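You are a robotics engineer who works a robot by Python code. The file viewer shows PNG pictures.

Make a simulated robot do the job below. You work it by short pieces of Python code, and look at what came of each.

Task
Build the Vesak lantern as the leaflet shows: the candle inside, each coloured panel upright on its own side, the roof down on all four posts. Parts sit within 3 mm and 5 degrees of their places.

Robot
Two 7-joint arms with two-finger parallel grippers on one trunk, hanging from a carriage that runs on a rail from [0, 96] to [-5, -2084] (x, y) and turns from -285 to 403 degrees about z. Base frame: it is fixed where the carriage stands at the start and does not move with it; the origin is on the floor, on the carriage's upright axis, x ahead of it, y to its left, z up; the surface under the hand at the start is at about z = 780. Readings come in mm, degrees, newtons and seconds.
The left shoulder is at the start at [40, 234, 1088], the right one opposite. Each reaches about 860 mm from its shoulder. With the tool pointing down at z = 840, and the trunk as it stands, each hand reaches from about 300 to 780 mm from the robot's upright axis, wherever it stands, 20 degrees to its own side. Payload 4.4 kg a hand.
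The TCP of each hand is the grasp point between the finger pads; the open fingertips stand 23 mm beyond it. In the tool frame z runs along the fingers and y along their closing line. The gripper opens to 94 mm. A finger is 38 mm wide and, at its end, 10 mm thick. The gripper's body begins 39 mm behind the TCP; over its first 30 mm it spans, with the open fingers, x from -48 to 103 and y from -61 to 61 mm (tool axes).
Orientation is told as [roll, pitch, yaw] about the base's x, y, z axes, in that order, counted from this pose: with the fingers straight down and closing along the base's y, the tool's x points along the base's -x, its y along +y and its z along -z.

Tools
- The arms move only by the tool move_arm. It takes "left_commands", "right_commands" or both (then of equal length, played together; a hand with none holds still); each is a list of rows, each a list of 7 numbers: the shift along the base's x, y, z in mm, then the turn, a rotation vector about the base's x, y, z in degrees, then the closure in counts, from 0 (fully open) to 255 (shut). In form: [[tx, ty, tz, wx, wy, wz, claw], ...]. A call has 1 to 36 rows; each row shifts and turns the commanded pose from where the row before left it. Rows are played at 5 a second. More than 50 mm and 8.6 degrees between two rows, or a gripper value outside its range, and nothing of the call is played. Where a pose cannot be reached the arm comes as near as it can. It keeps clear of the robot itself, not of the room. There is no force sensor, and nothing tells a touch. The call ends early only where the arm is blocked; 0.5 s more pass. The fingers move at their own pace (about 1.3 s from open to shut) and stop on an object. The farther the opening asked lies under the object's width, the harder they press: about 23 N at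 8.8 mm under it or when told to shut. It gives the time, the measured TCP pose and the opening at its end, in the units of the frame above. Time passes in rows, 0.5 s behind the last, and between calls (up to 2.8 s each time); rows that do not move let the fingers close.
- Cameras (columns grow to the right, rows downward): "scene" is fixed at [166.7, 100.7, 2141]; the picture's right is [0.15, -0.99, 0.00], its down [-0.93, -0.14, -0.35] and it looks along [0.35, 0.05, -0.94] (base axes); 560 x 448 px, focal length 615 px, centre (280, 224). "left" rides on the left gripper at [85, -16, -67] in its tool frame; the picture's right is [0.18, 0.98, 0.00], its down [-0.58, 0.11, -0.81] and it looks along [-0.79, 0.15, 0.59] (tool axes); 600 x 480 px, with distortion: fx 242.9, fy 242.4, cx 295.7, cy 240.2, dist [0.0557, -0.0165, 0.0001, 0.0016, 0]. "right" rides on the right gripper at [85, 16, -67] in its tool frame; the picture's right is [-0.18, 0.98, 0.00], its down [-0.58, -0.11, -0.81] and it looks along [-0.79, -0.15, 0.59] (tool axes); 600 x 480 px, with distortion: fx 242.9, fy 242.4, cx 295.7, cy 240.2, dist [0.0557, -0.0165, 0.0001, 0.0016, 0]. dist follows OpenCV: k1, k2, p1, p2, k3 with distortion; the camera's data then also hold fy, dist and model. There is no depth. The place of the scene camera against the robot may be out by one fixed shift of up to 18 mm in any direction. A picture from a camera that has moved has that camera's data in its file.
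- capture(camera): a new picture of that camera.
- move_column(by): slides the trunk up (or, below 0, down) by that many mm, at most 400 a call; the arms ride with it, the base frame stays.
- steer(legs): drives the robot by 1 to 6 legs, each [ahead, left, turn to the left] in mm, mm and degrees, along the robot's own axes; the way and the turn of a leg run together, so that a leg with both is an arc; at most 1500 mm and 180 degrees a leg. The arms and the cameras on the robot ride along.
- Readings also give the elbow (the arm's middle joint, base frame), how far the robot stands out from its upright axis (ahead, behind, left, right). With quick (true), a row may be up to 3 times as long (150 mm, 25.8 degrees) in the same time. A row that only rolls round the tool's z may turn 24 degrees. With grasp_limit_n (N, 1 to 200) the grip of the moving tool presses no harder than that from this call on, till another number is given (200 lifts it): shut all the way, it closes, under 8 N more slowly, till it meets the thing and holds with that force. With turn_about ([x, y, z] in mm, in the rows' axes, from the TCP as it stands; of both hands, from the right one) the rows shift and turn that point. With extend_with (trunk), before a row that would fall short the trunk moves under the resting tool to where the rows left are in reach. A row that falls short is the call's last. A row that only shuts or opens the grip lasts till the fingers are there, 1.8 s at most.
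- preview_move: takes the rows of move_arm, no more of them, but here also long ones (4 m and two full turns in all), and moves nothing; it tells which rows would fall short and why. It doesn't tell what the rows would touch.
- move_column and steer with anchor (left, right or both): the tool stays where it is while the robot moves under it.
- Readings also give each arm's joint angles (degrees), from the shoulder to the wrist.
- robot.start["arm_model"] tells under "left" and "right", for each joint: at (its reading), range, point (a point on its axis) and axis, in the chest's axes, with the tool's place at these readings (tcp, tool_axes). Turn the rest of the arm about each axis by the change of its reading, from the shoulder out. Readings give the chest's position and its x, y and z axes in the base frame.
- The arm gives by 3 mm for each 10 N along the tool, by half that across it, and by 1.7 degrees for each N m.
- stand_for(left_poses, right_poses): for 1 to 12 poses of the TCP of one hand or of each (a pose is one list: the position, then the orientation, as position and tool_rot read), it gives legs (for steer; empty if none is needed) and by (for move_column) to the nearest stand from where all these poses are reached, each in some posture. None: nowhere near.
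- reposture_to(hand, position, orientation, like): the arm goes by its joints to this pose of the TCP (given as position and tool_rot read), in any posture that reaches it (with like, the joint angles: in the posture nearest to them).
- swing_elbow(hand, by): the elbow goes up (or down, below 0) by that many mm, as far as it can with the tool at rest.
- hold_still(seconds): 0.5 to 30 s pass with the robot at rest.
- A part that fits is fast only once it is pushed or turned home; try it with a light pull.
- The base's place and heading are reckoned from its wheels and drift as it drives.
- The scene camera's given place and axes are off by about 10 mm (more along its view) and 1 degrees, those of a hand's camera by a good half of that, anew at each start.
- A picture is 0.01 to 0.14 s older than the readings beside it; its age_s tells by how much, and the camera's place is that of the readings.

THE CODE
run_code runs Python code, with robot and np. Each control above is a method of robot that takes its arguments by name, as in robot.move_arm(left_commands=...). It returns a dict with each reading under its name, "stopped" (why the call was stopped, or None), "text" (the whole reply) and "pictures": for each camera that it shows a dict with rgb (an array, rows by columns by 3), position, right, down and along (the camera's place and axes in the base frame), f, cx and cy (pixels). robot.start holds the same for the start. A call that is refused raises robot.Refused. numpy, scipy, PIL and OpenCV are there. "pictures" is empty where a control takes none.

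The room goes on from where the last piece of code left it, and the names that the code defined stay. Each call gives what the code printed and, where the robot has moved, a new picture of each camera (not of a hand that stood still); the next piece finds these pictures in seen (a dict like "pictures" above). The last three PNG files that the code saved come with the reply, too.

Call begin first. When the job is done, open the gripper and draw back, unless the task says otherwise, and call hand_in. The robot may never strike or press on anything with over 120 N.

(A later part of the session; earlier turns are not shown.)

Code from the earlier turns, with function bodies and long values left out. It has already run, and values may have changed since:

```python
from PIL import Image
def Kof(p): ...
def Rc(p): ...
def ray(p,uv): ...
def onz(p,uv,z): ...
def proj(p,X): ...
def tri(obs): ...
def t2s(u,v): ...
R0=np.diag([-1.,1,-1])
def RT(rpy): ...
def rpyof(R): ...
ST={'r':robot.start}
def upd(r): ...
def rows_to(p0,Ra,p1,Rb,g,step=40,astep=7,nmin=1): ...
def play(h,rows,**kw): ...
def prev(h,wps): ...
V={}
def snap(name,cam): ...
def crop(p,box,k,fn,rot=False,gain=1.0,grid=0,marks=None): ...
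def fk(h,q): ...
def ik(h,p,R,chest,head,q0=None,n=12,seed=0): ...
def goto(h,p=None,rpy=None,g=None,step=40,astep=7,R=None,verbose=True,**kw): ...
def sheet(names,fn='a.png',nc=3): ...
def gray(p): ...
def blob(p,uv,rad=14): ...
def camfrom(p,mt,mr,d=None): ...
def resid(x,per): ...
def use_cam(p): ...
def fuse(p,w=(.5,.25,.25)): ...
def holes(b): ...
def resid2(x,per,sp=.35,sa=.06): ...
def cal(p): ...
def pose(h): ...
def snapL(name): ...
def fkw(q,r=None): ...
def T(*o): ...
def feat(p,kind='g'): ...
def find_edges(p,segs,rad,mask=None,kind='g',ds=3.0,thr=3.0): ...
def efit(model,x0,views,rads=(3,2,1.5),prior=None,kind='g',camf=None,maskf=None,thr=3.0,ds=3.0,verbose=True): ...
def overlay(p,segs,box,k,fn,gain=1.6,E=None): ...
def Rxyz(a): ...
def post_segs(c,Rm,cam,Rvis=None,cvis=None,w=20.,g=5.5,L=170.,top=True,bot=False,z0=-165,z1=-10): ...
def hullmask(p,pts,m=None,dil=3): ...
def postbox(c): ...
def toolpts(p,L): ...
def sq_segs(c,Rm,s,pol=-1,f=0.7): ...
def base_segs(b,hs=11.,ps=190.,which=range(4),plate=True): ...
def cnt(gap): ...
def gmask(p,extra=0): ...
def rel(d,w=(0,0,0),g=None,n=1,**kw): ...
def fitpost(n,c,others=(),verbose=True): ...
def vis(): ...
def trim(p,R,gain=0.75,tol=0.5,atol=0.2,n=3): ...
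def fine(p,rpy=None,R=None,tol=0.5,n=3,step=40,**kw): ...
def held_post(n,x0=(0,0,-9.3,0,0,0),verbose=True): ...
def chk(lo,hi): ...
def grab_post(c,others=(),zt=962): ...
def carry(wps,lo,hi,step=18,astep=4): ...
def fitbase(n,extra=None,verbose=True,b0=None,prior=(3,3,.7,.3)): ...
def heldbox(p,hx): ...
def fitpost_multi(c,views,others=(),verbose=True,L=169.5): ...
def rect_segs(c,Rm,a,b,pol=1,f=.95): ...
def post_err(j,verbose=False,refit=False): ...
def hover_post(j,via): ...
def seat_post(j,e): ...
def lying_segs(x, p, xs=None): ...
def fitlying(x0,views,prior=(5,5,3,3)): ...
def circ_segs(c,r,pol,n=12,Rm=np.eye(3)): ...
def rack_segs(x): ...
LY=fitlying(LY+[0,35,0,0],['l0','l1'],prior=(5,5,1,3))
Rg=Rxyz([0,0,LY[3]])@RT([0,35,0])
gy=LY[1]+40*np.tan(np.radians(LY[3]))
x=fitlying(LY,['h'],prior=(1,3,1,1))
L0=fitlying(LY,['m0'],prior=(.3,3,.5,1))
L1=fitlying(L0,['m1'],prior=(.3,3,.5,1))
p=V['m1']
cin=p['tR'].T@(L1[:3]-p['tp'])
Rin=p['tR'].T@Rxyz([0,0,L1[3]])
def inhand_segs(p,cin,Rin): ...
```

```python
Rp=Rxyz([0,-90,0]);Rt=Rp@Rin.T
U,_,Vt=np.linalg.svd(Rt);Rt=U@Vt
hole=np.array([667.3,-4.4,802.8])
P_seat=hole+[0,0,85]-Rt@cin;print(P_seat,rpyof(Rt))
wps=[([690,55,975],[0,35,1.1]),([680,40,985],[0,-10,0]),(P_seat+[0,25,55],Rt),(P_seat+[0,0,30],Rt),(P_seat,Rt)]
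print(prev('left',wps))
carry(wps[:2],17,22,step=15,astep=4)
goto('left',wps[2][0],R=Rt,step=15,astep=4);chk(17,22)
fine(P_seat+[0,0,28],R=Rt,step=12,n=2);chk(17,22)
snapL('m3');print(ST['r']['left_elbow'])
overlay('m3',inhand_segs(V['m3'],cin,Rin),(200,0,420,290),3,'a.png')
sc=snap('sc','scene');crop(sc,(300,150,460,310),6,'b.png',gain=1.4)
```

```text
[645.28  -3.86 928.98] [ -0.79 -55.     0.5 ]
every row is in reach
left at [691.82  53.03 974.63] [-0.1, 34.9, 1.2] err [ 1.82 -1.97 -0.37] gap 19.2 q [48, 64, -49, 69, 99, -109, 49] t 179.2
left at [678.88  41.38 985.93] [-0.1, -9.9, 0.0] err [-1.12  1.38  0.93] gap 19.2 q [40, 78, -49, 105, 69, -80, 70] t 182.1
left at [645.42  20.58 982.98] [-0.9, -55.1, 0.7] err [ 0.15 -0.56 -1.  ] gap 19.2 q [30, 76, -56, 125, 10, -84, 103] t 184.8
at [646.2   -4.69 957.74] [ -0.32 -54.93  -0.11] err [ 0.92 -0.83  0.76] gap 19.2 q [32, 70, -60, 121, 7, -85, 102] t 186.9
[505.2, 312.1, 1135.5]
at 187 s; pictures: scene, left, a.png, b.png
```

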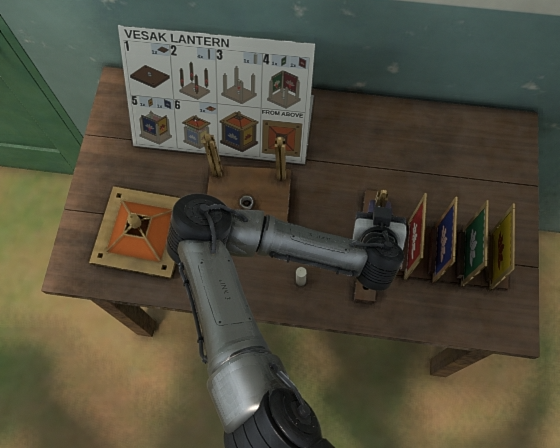

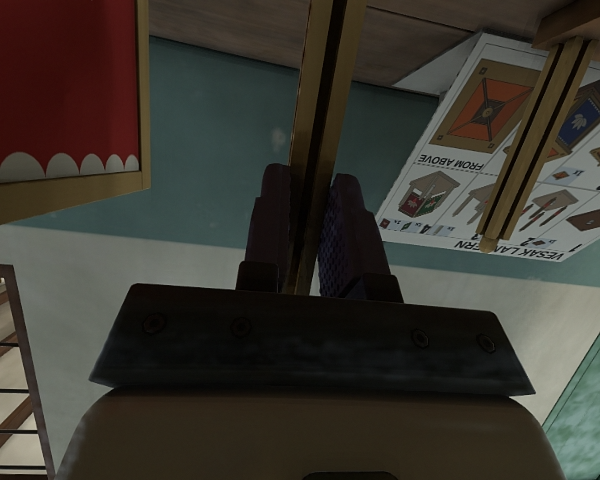

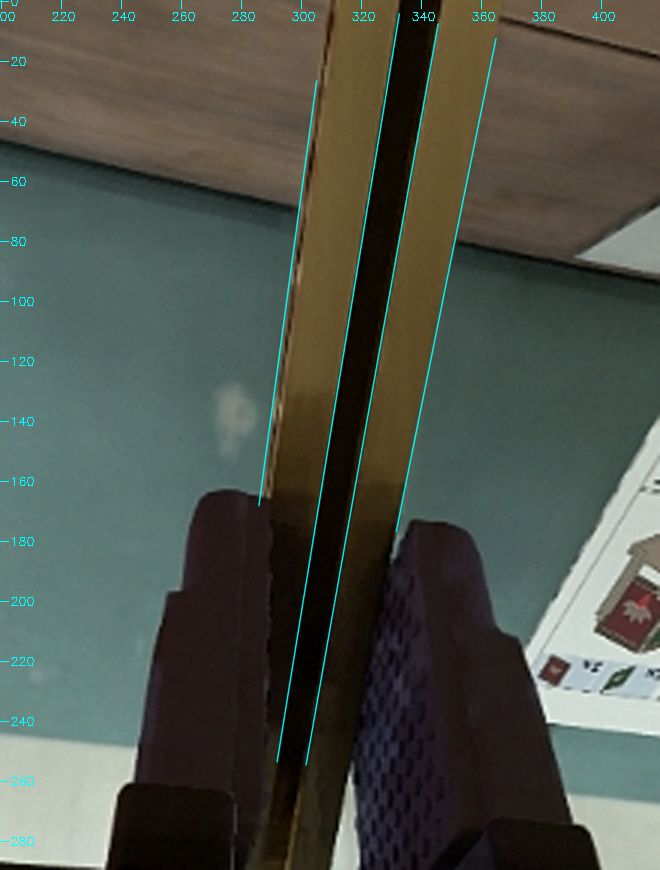

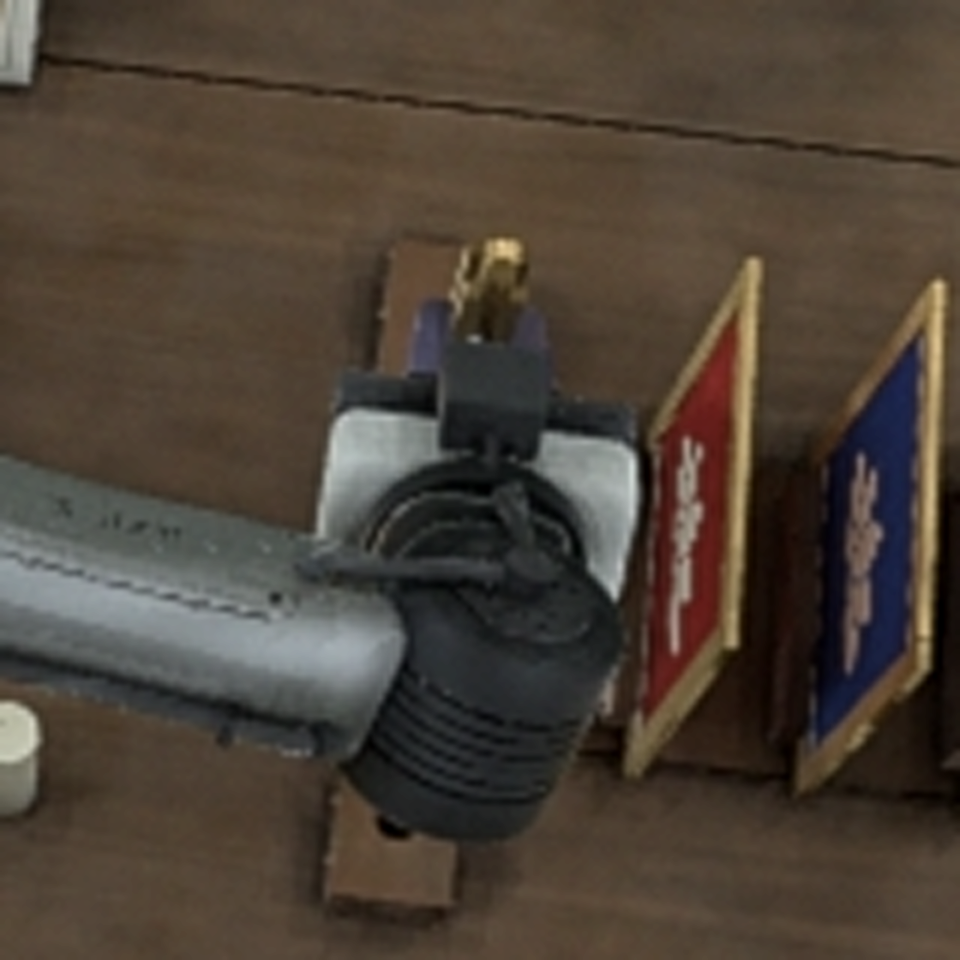

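```python
def inhand_fit(n):
    p=V[n];m=gmask(p,-1)
    def mod(x,n,xs):
        R2=Rin@Rxyz([0,x[2],x[3]]);return inhand_segs(p,cin+Rin@np.array([0,x[0],x[1]]),R2)[:-1]
    return efit(mod,[0,0,0,0],[n],prior=[1,2,3,1],maskf=lambda n,x:m,kind='y',ds=2,verbose=False)
def footerr():
    p=snapL('h');f=p['tp']+p['tR']@(cin+Rin@np.array([-85,0,0.]));e=hole-f
    print('hole-foot',e,'in hand',inhand_fit('h'),'rpy',rpyof(p['tR']));return e
print(inhand_fit('m1'),inhand_fit('m2'))
e=footerr();rel((e[0]*.8,e[1]*.8,e[2]+20),n=3)
e=footerr();rel((e[0]*.7,e[1]*.7,-7),n=3)
e=footerr();rel((0,0,-6),n=3)
e=footerr()
```

```text
[-0.04  0.32 -0.8  -0.09] [-0.01  0.24 -0.96 -0.07]
hole-foot [ -0.9    0.2  -28.93] in hand [-0.22  1.41 -2.8  -0.29] rpy [ -0.31 -54.92  -0.11]
rel -> [645.56  -3.44 947.18] [ -0.22 -54.92  -0.15] gap 19.2
hole-foot [  0.04  -0.83 -18.29] in hand [-0.03  0.13 -0.56  0.03] rpy [ -0.24 -54.92  -0.17]
rel -> [644.05  -4.34 941.03] [ -0.26 -54.91  -0.07] gap 19.2
hole-foot [  0.98  -0.32 -12.09] in hand [-0.16  0.99 -2.08 -0.17] rpy [ -0.29 -54.92  -0.05]
rel -> [645.34  -5.12 934.46] [ -0.36 -54.93  -0.1 ] gap 19.2
hole-foot [ 0.13  0.72 -5.32] in hand [-0.15  0.94 -1.89 -0.14] rpy [ -0.33 -54.93  -0.13]
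at 190 s; pictures: scene, left
```

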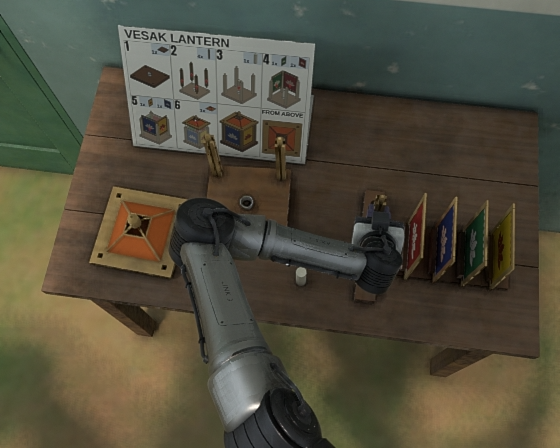

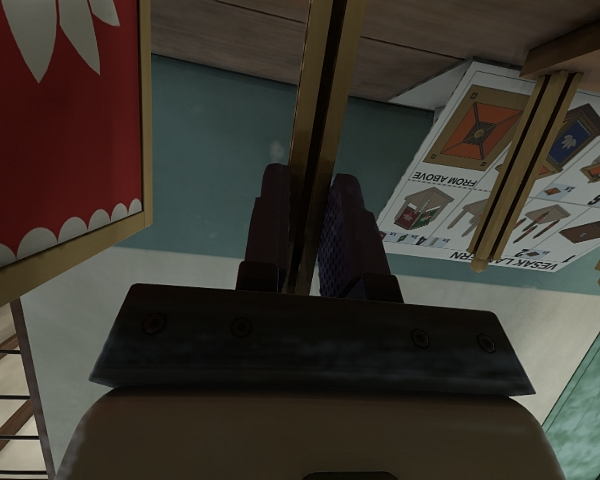

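```python
rel((0,.3,-5.5),n=3);e=footerr()
rel((0,0,0),g=cnt(44))
rel((-55,0,10),n=4)
snapL('h1')
rel((-10,20,110),n=4)
print(prev('left',[([620,0,1060],[0,0,0])]))
goto('left',[620,0,1060],[0,0,0],step=30,astep=6)
snapL('h');x=fitpost('h',[667.3,-4.4,973.2,0])
overlay('h',post_segs(x[:3],np.eye(3),V['h']['position'],bot=True),(240,20,380,300),4,'a.png')
```

```text
rel -> [644.19  -4.44 929.57] [ -0.28 -54.91  -0.16] gap 19.2
hole-foot [ 1.17  0.04 -0.54] in hand [ 0.04 -0.4   0.42  0.17] rpy [ -0.24 -54.92  -0.2 ]
rel -> [644.15  -4.48 929.57] [ -0.28 -54.91  -0.16] gap 43.3
rel -> [588.8   -4.02 939.26] [ -0.38 -54.88  -0.08] gap 43.3
rel -> [ 578.96   15.34 1049.76] [ -0.31 -54.89  -0.1 ] gap 43.3
every row is in reach
left at [ 620.99    0.22 1059.69] [-0.4, 0.4, 0.0] err [ 0.99  0.22 -0.31] gap 43.3 q [45, 73, -42, 111, 81, -98, 77] t 196.4
N 82 median px 0.09
post [665.78  -4.44 973.    -0.18] [0.36 0.13 0.54 0.65]
at 196 s; pictures: scene, left, a.png
```

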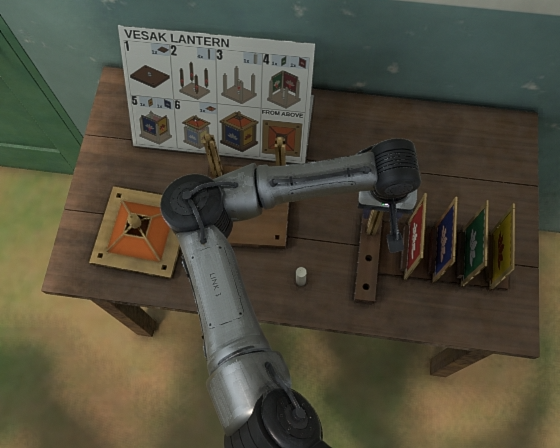

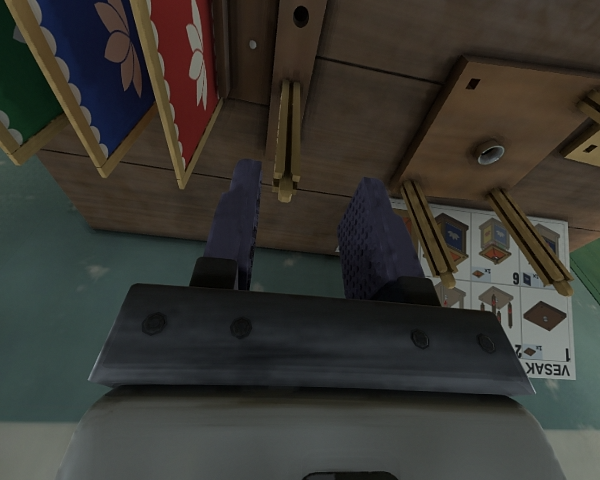

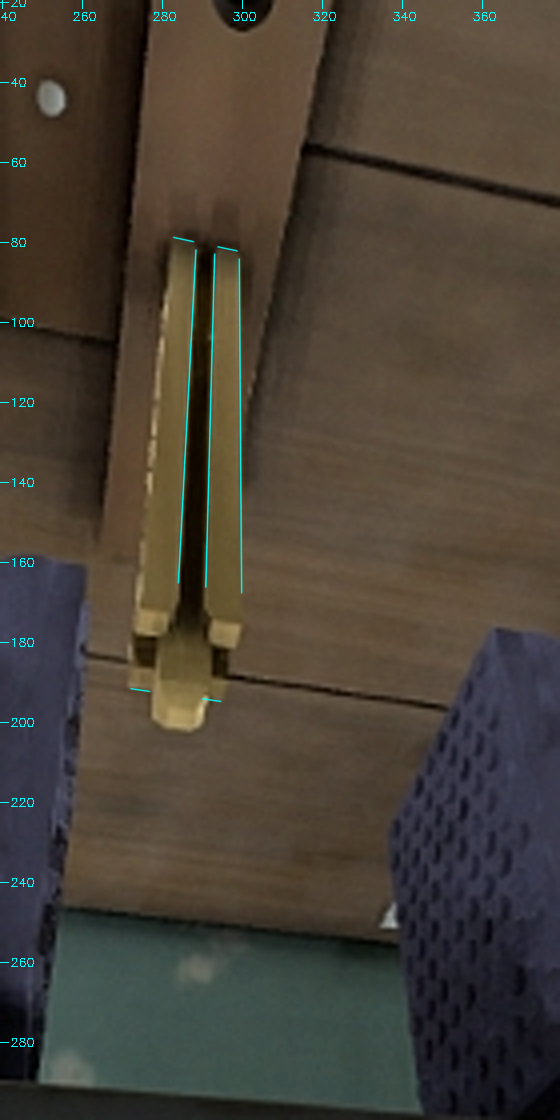

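```python
hx,bot=grab_post(np.array([666.5,-4.4,973.2,0]))
e=hover_post(3,[([650,90,1025],[0,0,0])])
overlay('h',held_post.segs+base_segs(post_err.b,10.7,190.5),(200,0,560,200),4,'b.png')
```

```text
at [ 666.76   -5.06 1014.72] [ 0.25 -0.18  0.18] err [ 0.26 -0.66 -0.28] gap 43.3 q [44, 69, -44, 100, 75, -95, 70] t 198.4
N 136 median px 0.14
post [666.84  -4.35 972.99  -0.75] [0.2  0.06 0.62 0.23]
at [667.68  -4.19 962.39] [-0.44  0.29  0.06] err [0.84 0.15 0.39] gap 43.3 q [40, 67, -46, 97, 73, -88, 68] t 200.3
off [-0.93 -0.89] [666.47  -4.73 972.94  -0.58]
rel -> [667.74  -4.08 962.31] [-0.36  0.22  0.12] gap 43.3
off [-0.71 -0.5 ] [666.71  -4.32 972.97  -0.3 ]
rel -> [666.56  -4.08 962.65] [-0.32  0.25  0.18] gap 19.9
rel -> [666.54  -4.23 974.74] [-0.33  0.18  0.11] gap 19.9
rel -> [ 666.86   -5.38 1002.27] [-0.33  0.2   0.1 ] gap 19.9
N 324 median px 0.09
held [  0.47  -0.45 -10.7   -0.13  -0.35   0.69] [0.33 0.09 0.27 0.03 0.1  0.18] bottom in tool [ -0.57  -0.07 158.8 ]
left at [ 665.86   -5.22 1025.45] [0.2, -0.1, 0.1] err [-1.    0.17  0.45] gap 19.9 q [45, 69, -43, 101, 76, -96, 70] t 204.6
left at [ 651.32   90.   1026.08] [0.1, 0.3, -0.4] err [1.32 0.   1.08] gap 19.9 q [34, 87, -43, 108, 85, -83, 65] t 206.3
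left at [ 624.09  204.58 1020.5 ] [0.0, -0.1, 3.8] err [0.08 0.45 0.5 ] gap 19.9 q [31, 108, -58, 113, 95, -61, 58] t 208.2
at [623.32 204.48 986.32] [ 0.01 -0.19  3.78] err [-0.12  0.27 -0.28] gap 19.9 q [29, 105, -60, 112, 92, -57, 59] t 209.4
hole - shoulder [ -0.05  -0.91 -24.44] tool rpy [ 0.03 -0.2   3.77] base [694.52 283.8  802.7    3.69] shift in hand [ 0.07  0.03 -0.21]
rel -> [622.27 203.51 980.9 ] [ 0.05 -0.14  3.82] gap 19.9
hole - shoulder [  0.63   0.79 -19.47] tool rpy [ 0.04 -0.17  3.82] base [694.36 284.64 802.08   3.65] shift in hand [ 0.04  0.03 -0.21]
rel -> [622.9  203.86 980.58] [ 0.02 -0.11  3.77] gap 19.9
hole - shoulder [ -0.01   0.55 -19.49] tool rpy [ 0.02 -0.11  3.77] base [694.2  284.32 801.84   3.67] shift in hand [ 0.03  0.01 -0.11]
at 210 s; pictures: scene, left, b.png
```

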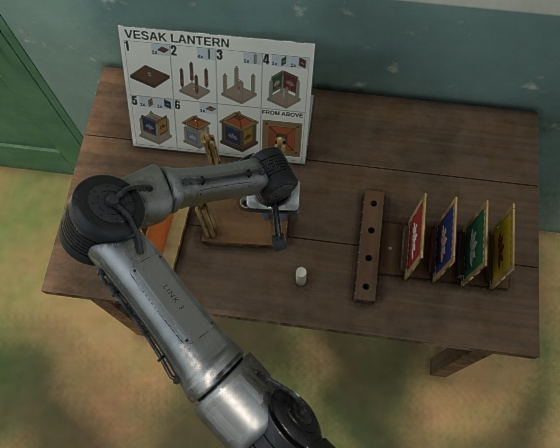

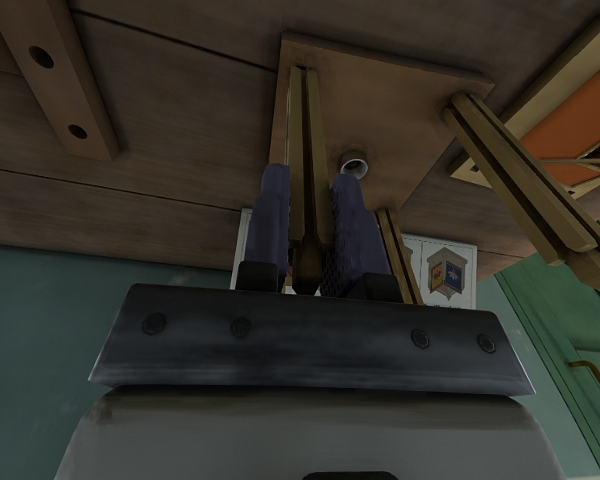

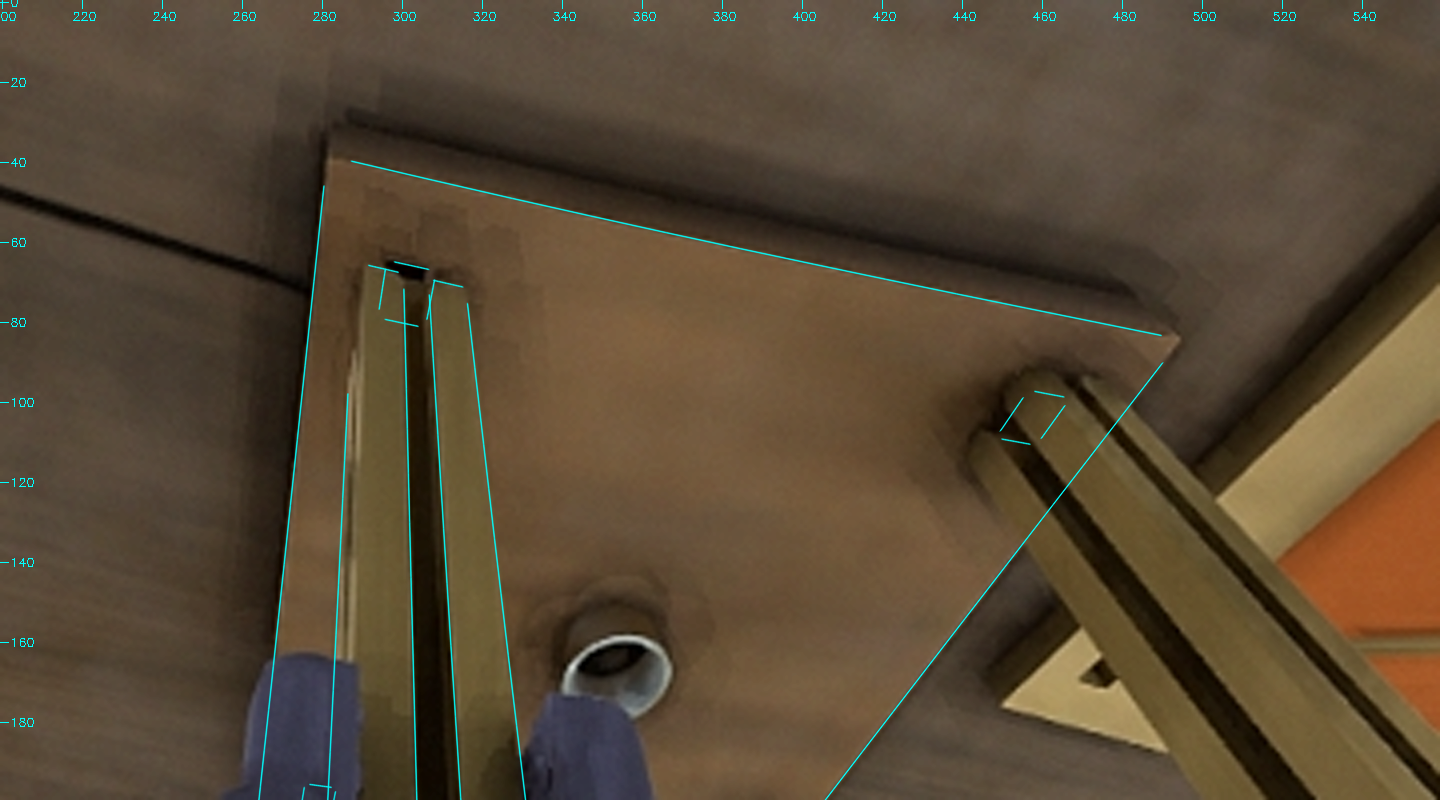

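```python
seat_post(3,e)
print('cup');T(('c2',(310.7,221.3)),('c4',(294.5,237)),('c9',(290.5,196)),('c12',(304.5,237)))
def cupmod(x,n,xs): return circ_segs(np.array(x[:3]),x[3],1,16)+circ_segs(np.array(x[:3]),x[4],-1,16)
CUP=efit(cupmod,[694.4,284.2,818,14.5,12.5],['c0','c2','c3','c4','c5','c6','c7','c8','c9','q0','q1'],rads=(2,1.5,1),ds=1.5);print(CUP,efit.sd)
def cyl_segs(p,top,r,L,Rm=np.eye(3),tops=None,topring=True,z0=4):
    top=np.array(top,float);loc=Rm.T@(p['position']-(top if tops is None else tops));d=np.linalg.norm(loc[:2]);a0=np.arctan2(loc[1],loc[0]);S=[]
    W=lambda a,z,rr=r:top+Rm@np.array([rr*np.cos(a),rr*np.sin(a),z])
    da=np.arccos(min(1,r/d))
    for s in(-1,1): S.append((W(a0+s*da,-z0),W(a0+s*da,-L+6),top+Rm@np.array([0,0,-L/2]),1) if d>r*1.5 else None)
    t=np.linspace(a0+da,a0+2*np.pi-da,9)
    S+=[(W(t[i],0,r*1.01),W(t[i+1],0,r*1.01),top,1) if topring else None for i in range(8)]
    t=np.linspace(a0-da,a0+da,7)
    S+=[(W(t[i],-L,r*1.01),W(t[i+1],-L,r*1.01),top-Rm[:,2]*L*.8,1) for i in range(6)]
    return S
cv_=['c4','c5','c8','c10','f0','f2','f3','p1','p5','p6']
CAN=efit(lambda x,n,xs:cyl_segs(V[n],x[:3],x[3],x[4],tops=xs[:3]),[533.8,138.6,855,11.5,74],cv_,rads=(4,3,2,1.5),ds=1.5,maskf=lambda n,x:gmask(V[n]));print(CAN,efit.sd)
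Image.fromarray(np.hstack([overlay('c2',cupmod(CUP,0,0),(280,190,340,250),10,None),overlay('c5',cyl_segs(V['c5'],CAN[:3],CAN[3],CAN[4]),(460,55,580,155),6,None),crop('c12',(274,200,334,260),10,None,gain=1.6)])).save('a.png')
```

```text
rel -> [622.46 204.16 969.86] [ 0.02 -0.14  3.69] gap 19.9
hole - shoulder [ 0.37 -0.03 -8.6 ] tool rpy [ 0.02 -0.13  3.71] base [694.18 283.96 802.1    3.6 ] shift in hand [ 0.11 -0.01 -0.15]
rel -> [623.82 204.1  962.77] [-0.02  0.01  3.79] gap 19.9
hole - shoulder [-1.21 -0.29 -1.49] tool rpy [-0.02  0.01  3.79] base [693.7  283.6  802.44   3.64] shift in hand [ 1.23 -0.09 -0.27]
rel -> [623.1  204.54 962.93] [ 0.04 -0.29  3.86] gap 19.9
rel -> [623.13 204.52 959.74] [-0.04  0.12  3.79] gap 43.8
rel -> [ 624.29  203.34 1030.5 ] [-0.07  0.11  3.77] gap 43.8
cup
[694.45 284.37 818.05] [0.53 0.09 0.39 0.24]
N 912 median px 0.2
[694.45 284.12 818.94  15.03  12.63] [0.03 0.03 0.07 0.02 0.03]
N 984 median px 0.32
[534.59 138.98 856.25  11.    73.97] [0.02 0.02 0.05 0.01 0.13]
at 215 s; pictures: scene, left, a.png
```

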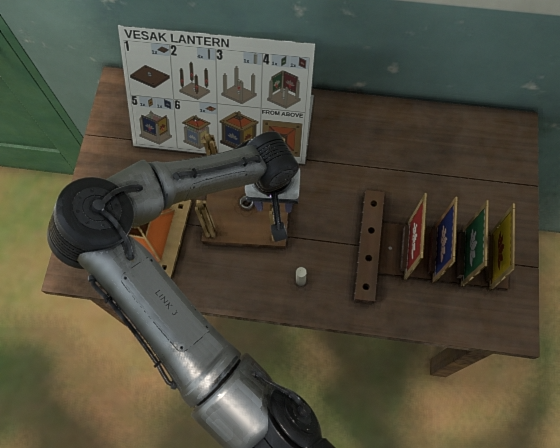

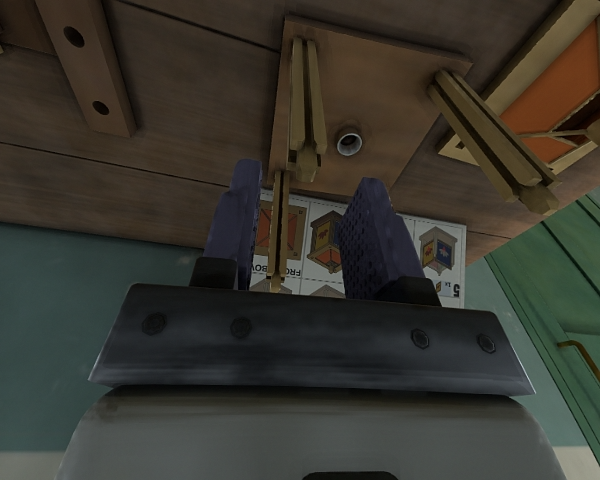

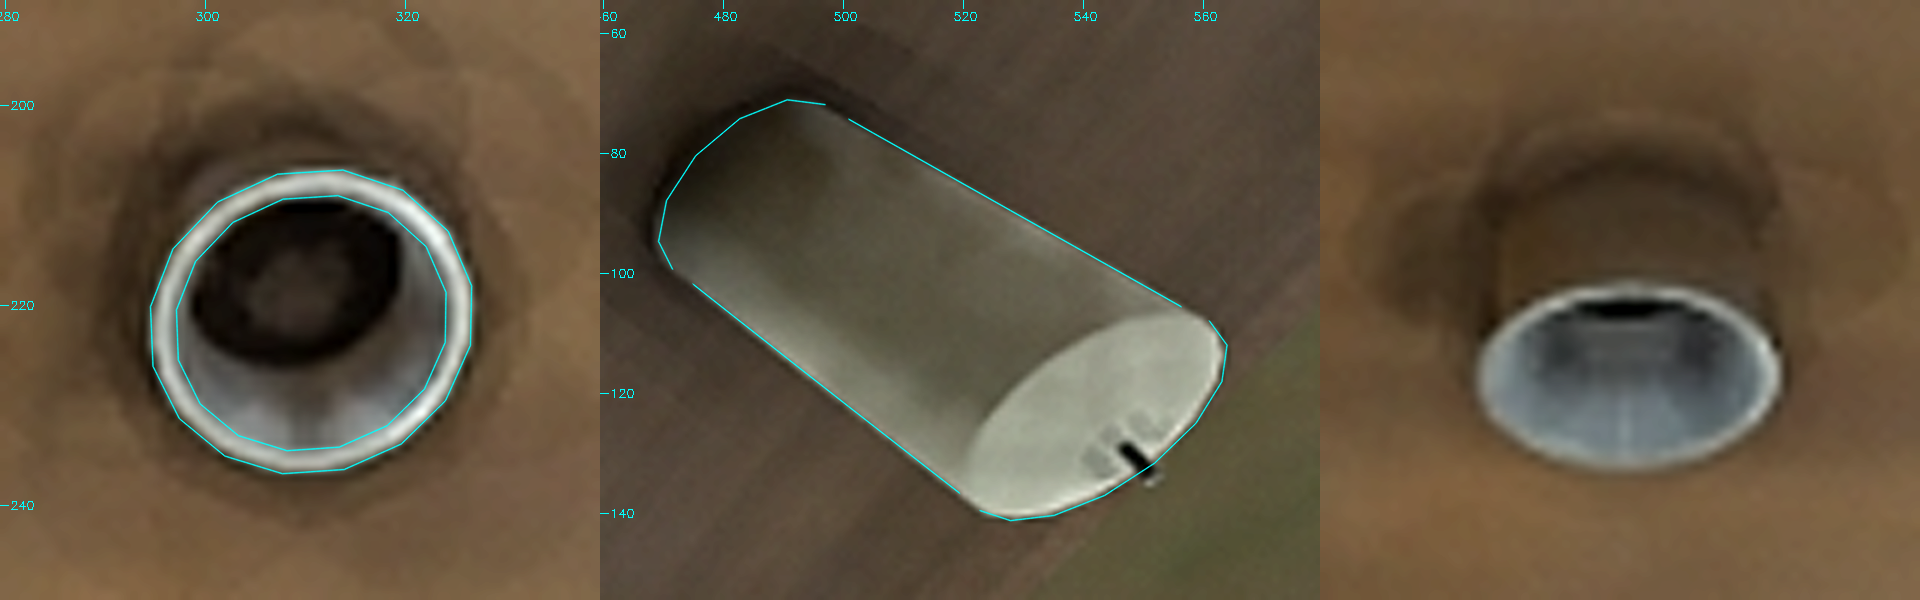

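```python
print(prev('left',[([535,139,1040],[0,0,3.65]),([535,139,848],[0,0,3.65]),([535,139,1090],[0,0,3.65]),([694,284,1090],[0,0,3.65]),([694,284,868],[0,0,3.65])]))
goto('left',[535,139,1040],[0,0,3.65],g=cnt(46))
fine([534.6,139,905],[0,0,3.65],step=30,n=1)
def fitcan(n,c):
    x=efit(lambda x,n,xs:cyl_segs(V[n],x[:3],11,75,tops=xs[:3]),c,[n],rads=(4,3,2,1.5),prior=[2,2,.7],ds=1.5,maskf=lambda n,x:gmask(V[n]));print('candle',x,efit.sd,'tcp',V[n]['tp']);return x
snapL('h');x=fitcan('h',CAN[:3]);a=overlay('h',cyl_segs(V['h'],x,11,75),(240,40,380,300),4,None)
fine([x[0],x[1],848],[0,0,3.65],step=20,n=1)
snapL('h');x=fitcan('h',x);b=overlay('h',cyl_segs(V['h'],x,11,75),(240,40,380,300),4,None)
Image.fromarray(np.hstack([a,b])).save('a.png');print(ST['r']['left_elbow'])
```

```text
every row is in reach
left at [ 533.32  138.9  1040.04] [0.0, -0.3, 3.4] err [-1.68 -0.1   0.04] gap 45.7 q [31, 108, -53, 132, 88, -65, 79] t 216.5
at [534.67 140.14 905.  ] [0.11 0.03 3.87] err [ 0.07  1.14 -0.  ] gap 45.7 q [22, 95, -62, 124, 70, -55, 86] t 218.7
N 139 median px 0.15
candle [535.41 139.02 856.25] [0.12 0.05 0.18] tcp [534.39 140.16 904.51]
at [533.66 137.96 848.46] [-0.45  0.17  3.88] err [-1.75 -1.06  0.46] gap 45.7 q [19, 89, -64, 118, 64, -52, 87] t 220.2
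N 124 median px 0.12
candle [534.49 138.49 857.69] [0.1  0.04 0.11] tcp [533.92 138.03 848.46]
[475.4, 381.5, 1221.4]
at 220 s; pictures: scene, left, a.png
```

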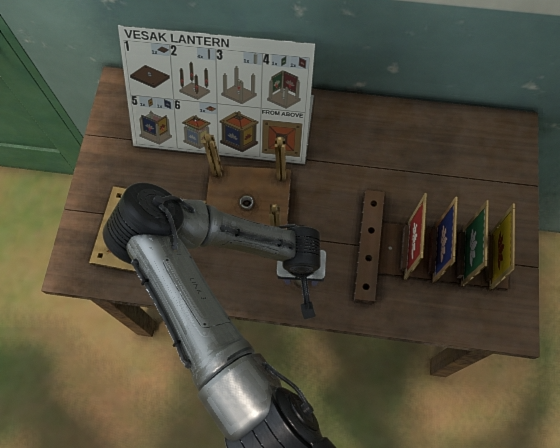

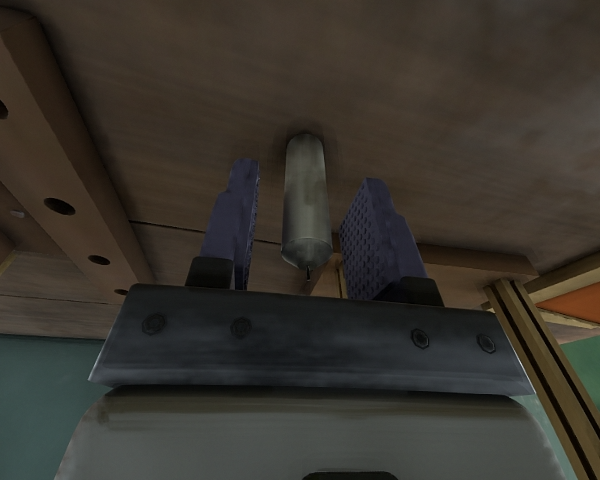

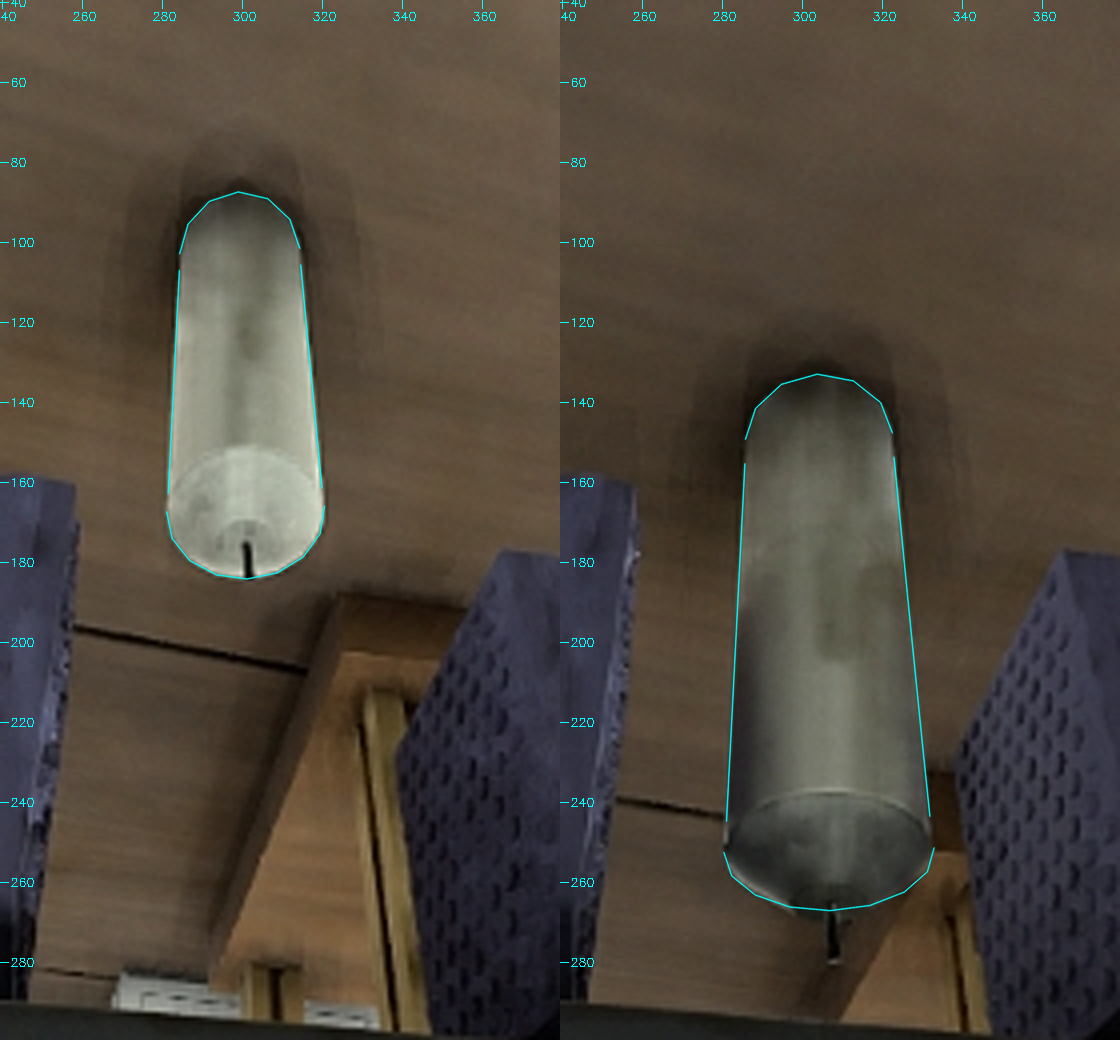

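```python
rel((.5,.4,0),(.25,-.1,-.1))
snapL('h');x=fitcan('h',x);p=V['h'];ctop=p['tR'].T@(x-p['tp']);print(ctop)
rel((0,0,0),g=255);chk(18,24)
rel((0,0,20),n=3);chk(18,24)
def held_can(n,x0):
    p=V[n];m=gmask(p,-1);m[160:283,292:326]=0
    def mod(x,n,xs):
        S=cyl_segs(p,toolpts(p,[x[:3]])[0],11,75,p['tR']@Rxyz([x[3],x[4],0])@R0,toolpts(p,[xs[:3]])[0],topring=False,z0=34)
        return S
    x=efit(mod,x0,[n],prior=[1,1,.5,.4,.4],ds=1.5,maskf=lambda n,x:m,verbose=False);held_can.segs=mod(x,n,x)
    b=x[:3]+Rxyz([x[3],x[4],0])@[0,0,75];print('held',x,'bottom',b);return x,b
snapL('h');cx,cb=held_can('h',[*ctop,0,0])
overlay('h',held_can.segs,(240,40,380,300),4,'a.png')
carry([([535,139,1085],[0,0,3.65]),([694.4,284.1,1085],[0,0,3.65])],18,24,step=22)
fine([694.4,284.1,1020],[0,0,3.65],step=20,n=1);chk(18,24)
print(ST['r']['left_elbow'])
```

```text
rel -> [535.38 138.61 847.83] [-0.08 -0.23  3.61] gap 45.7
N 146 median px 0.15
candle [535.08 138.92 857.34] [0.09 0.04 0.11] tcp [535.39 138.9  847.83]
[ 0.26  0.03 -9.51]
rel -> [535.77 138.96 848.07] [-0.1  -0.27  3.63] gap 21.1
rel -> [535.43 138.59 868.88] [-0.1  -0.18  3.67] gap 21.1
held [ 0.93 -0.03 -9.86  0.21  0.06] bottom [ 1.01 -0.31 65.14]
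left at [ 535.38  138.33 1084.14] [-0.1, -0.2, 3.7] err [ 0.38 -0.67 -0.86] gap 21.1 q [34, 111, -48, 133, 95, -69, 76] t 225.3
left at [ 697.46  283.3  1085.96] [0.2, 0.2, 3.5] err [ 3.06 -0.8   0.96] gap 21.1 q [35, 110, -55, 94, 106, -71, 36] t 227.7
at [ 694.49  284.48 1019.66] [-0.31  0.14  4.08] err [ 0.09  0.38 -0.34] gap 21.1 q [33, 106, -62, 93, 104, -62, 37] t 229.7
[434.1, 415.6, 1323.6]
at 230 s; pictures: scene, left, a.png
```

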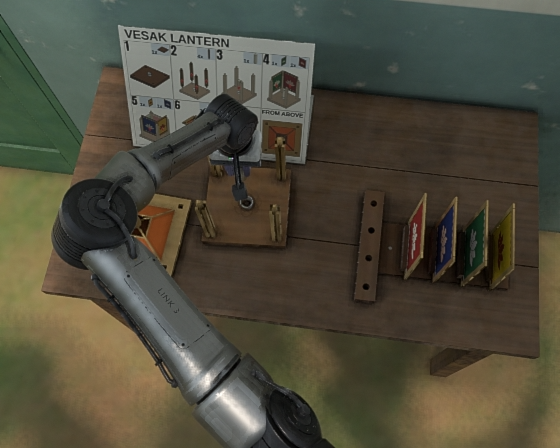

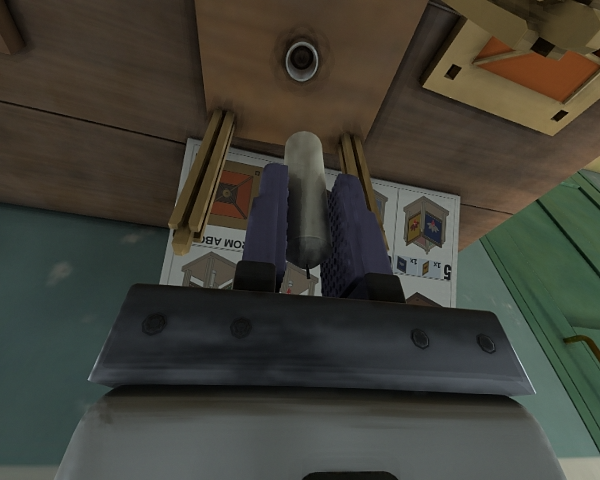

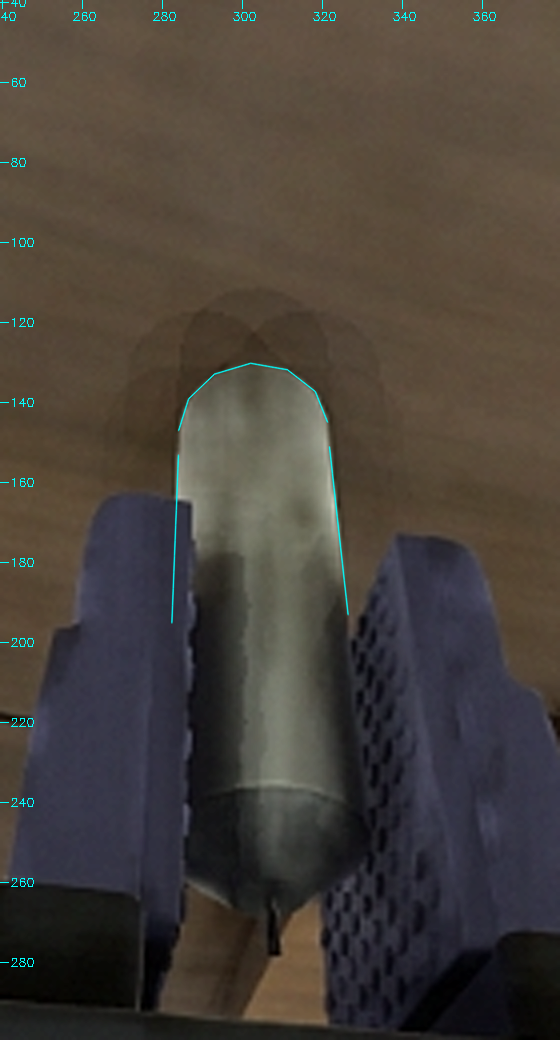

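```python
cb=np.array([0.4,-0.2,66.5])
def cup_err():
    p=snapL('h');m=gmask(p)
    t=np.linspace(0,2*np.pi,16)
    m=hullmask(p,toolpts(p,[[cb[0]+11*np.cos(a),cb[1]+11*np.sin(a),z] for a in t for z in(0,cb[2])]),m,2)
    x=efit(lambda x,n,xs:cupmod([*x,15.03,12.63],0,0),CUP[:3],['h'],rads=(3,2,1.5),prior=[2,2,.5],ds=1.5,maskf=lambda n,x:m,verbose=False)
    e=x-toolpts(p,[cb])[0];print('cup',x,efit.sd,'cup rim - candle bottom',e,rpyof(p['tR']));cup_err.x=x;return e
fine([694.7,284.3,950],[0,0,3.65],step=18,n=1);e=cup_err()
fine([694.7,284.3,905],[0,0,3.65],step=15,n=1);e=cup_err();chk(18,24)
overlay('h',cupmod([*cup_err.x,15.03,12.63],0,0),(240,40,380,300),4,'a.png');print(ST['r']['left_elbow'])
```

```text
at [694.39 284.59 950.92] [ 0.25 -0.3   3.55] err [-0.31  0.29  0.92] gap 21.1 q [30, 101, -66, 90, 101, -55, 37] t 231.3
cup [694.52 284.55 818.55] [0.14 0.07 0.35] cup rim - candle bottom [ -0.1   -0.32 -65.91] [ 0.27 -0.34  3.57]
at [694.78 283.68 904.17] [-0.29  0.08  3.53] err [ 0.08 -0.62 -0.83] gap 21.1 q [28, 96, -68, 86, 100, -51, 36] t 233.1
cup [694.5  283.68 818.56] [0.17 0.07 0.37] cup rim - candle bottom [  0.26   0.22 -19.34] [-0.28  0.09  3.54]
[462.7, 398.6, 1266.3]
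at 233 s; pictures: scene, left, a.png
```

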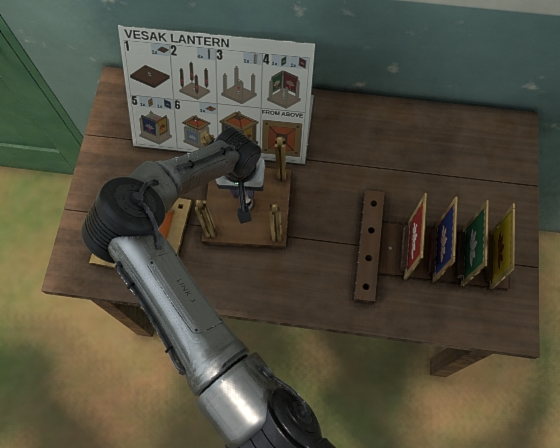

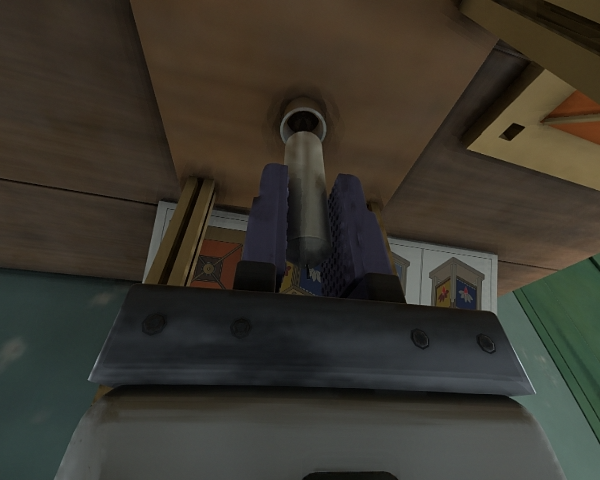

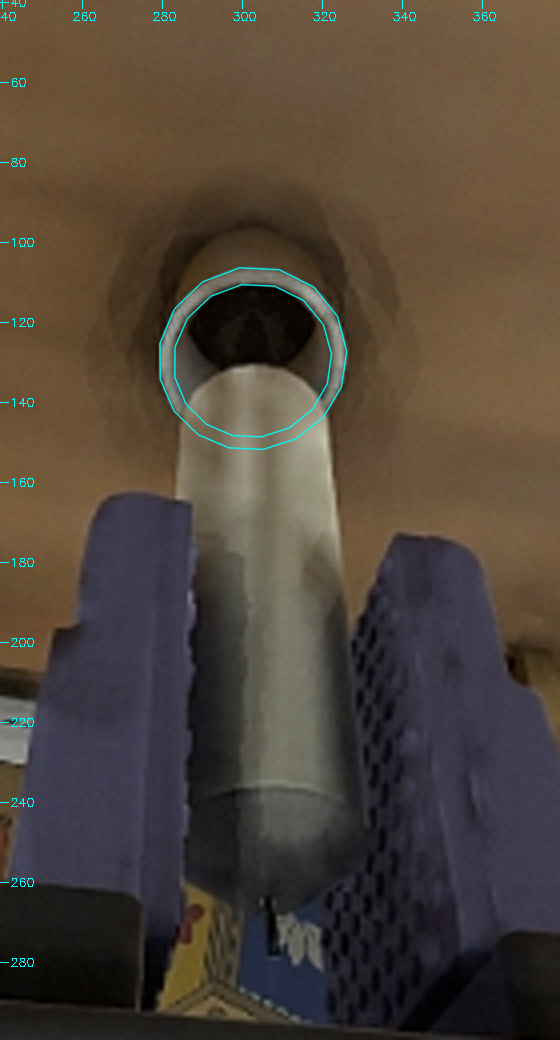

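```python
rel((0.2,0.2,-16.5),(.15,0,0),n=4);e=cup_err()
if np.abs(e[:2]).max()>0.7: rel((e[0]*.7,e[1]*.7,0));e=cup_err()
rel((0,0,e[2]-8),n=4);e=cup_err()
a=crop('h',(240,80,380,300),4,None,gain=1.6,grid=20)
rel((0,0,-6),n=3);e=cup_err()
b=crop('h',(240,80,380,300),4,None,gain=1.6,grid=20)
Image.fromarray(np.hstack([a,b])).save('a.png')
```

```text
rel -> [695.29 285.47 887.81] [0.21 0.17 3.6 ] gap 21.1
cup [694.28 283.94 818.2 ] [0.18 0.07 0.36] cup rim - candle bottom [-0.21 -1.45 -3.1 ] [0.23 0.19 3.61]
rel -> [695.21 283.9  888.48] [0.25 0.16 3.52] gap 21.1
cup [694.75 284.14 818.08] [0.17 0.07 0.35] cup rim - candle bottom [-0.15  0.14 -3.94] [0.25 0.14 3.51]
rel -> [695.49 283.25 876.35] [0.2  0.22 3.51] gap 21.1
cup [694.69 283.71 818.46] [0.21 0.09 0.37] cup rim - candle bottom [-0.02  0.21  8.68] [0.22 0.21 3.53]
rel -> [695.5  283.4  871.35] [0.26 0.18 3.52] gap 21.1
cup [695.16 284.14 818.6 ] [0.22 0.11 0.39] cup rim - candle bottom [ 0.04  0.42 13.73] [0.24 0.17 3.51]
at 237 s; pictures: scene, left, a.png
```

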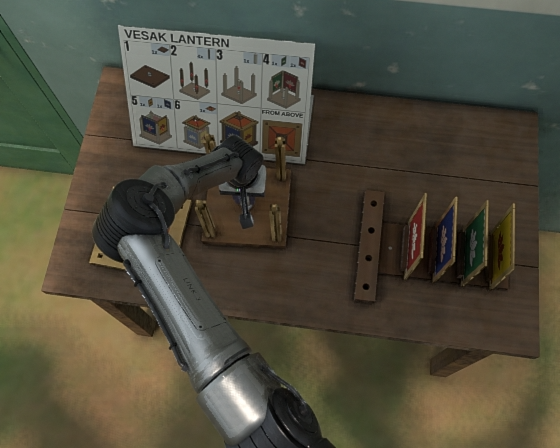

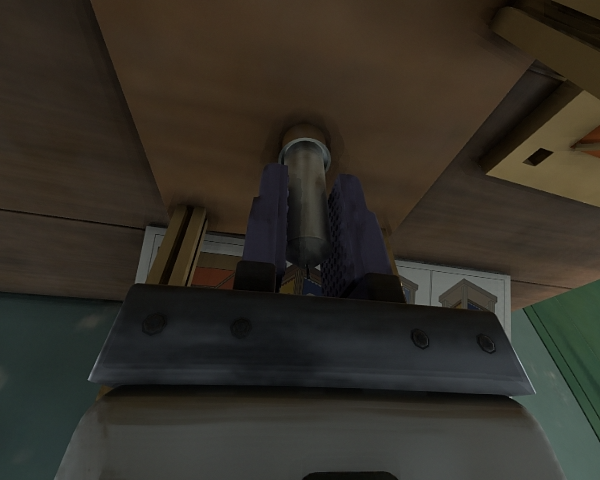

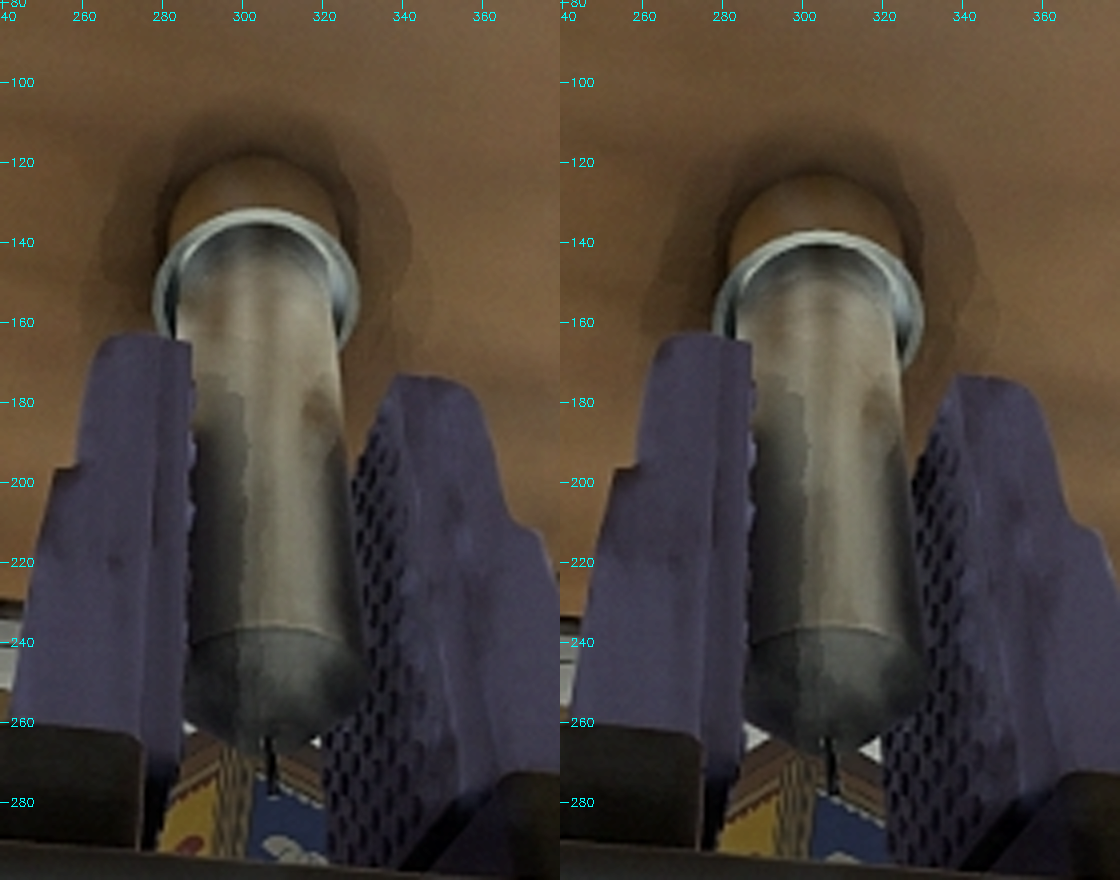

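```python
rel((0,0,-3),n=2);e=cup_err()
rel((0,0,-2.5),n=2);e=cup_err()
rel((0,0,1.5));rel((0,0,0),g=cnt(40))
rel((0,0,60),n=4);snapL('k0')
rel((0,0,130),n=5)
goto('left',[660,284,1090],[0,22,3.65],g=0);snapL('s0')
goto('left',[560,284,1060],[0,8,3.65]);snapL('s1')
goto('left',[680,170,1070],[0,12,75]);snapL('s2')
sheet(['k0','s0','s1','s2'],nc=2)
```

```text
rel -> [694.79 283.48 868.7 ] [0.17 0.23 3.56] gap 21.1
cup [694.42 284.09 818.42] [0.24 0.12 0.4 ] cup rim - candle bottom [ 0.18  0.22 16.31] [0.17 0.26 3.57]
rel -> [695.14 283.41 868.66] [0.06 0.44 3.51] gap 21.1
cup [694.61 283.5  818.59] [0.23 0.11 0.4 ] cup rim - candle bottom [ 0.29  0.32 15.93] [0.07 0.41 3.52]
rel -> [695.37 283.92 869.04] [0.1 0.4 3.6] gap 21.1
rel -> [695.1  283.97 866.24] [0.08 0.42 3.55] gap 40.1
rel -> [695.09 283.21 926.95] [0.14 0.26 3.55] gap 40.1
rel -> [ 695.52  283.19 1057.1 ] [0.13 0.33 3.55] gap 40.1
left at [ 660.    283.66 1089.33] [-0.2, 21.9, 3.4] err [-0.   -0.34 -0.67] gap 93.9 q [35, 106, -54, 88, 116, -91, 32] t 243.5
left at [ 560.46  281.78 1060.51] [0.1, 7.9, 3.9] err [ 0.46 -2.22  0.51] gap 93.9 q [38, 123, -70, 118, 109, -62, 42] t 244.7
left at [ 678.9   172.52 1070.33] [0.1, 12.1, 74.9] err [-1.1   2.52  0.33] gap 93.9 q [30, 103, -46, 100, 110, -67, 116] t 247.4
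at 247 s; pictures: scene, left, a.png
```

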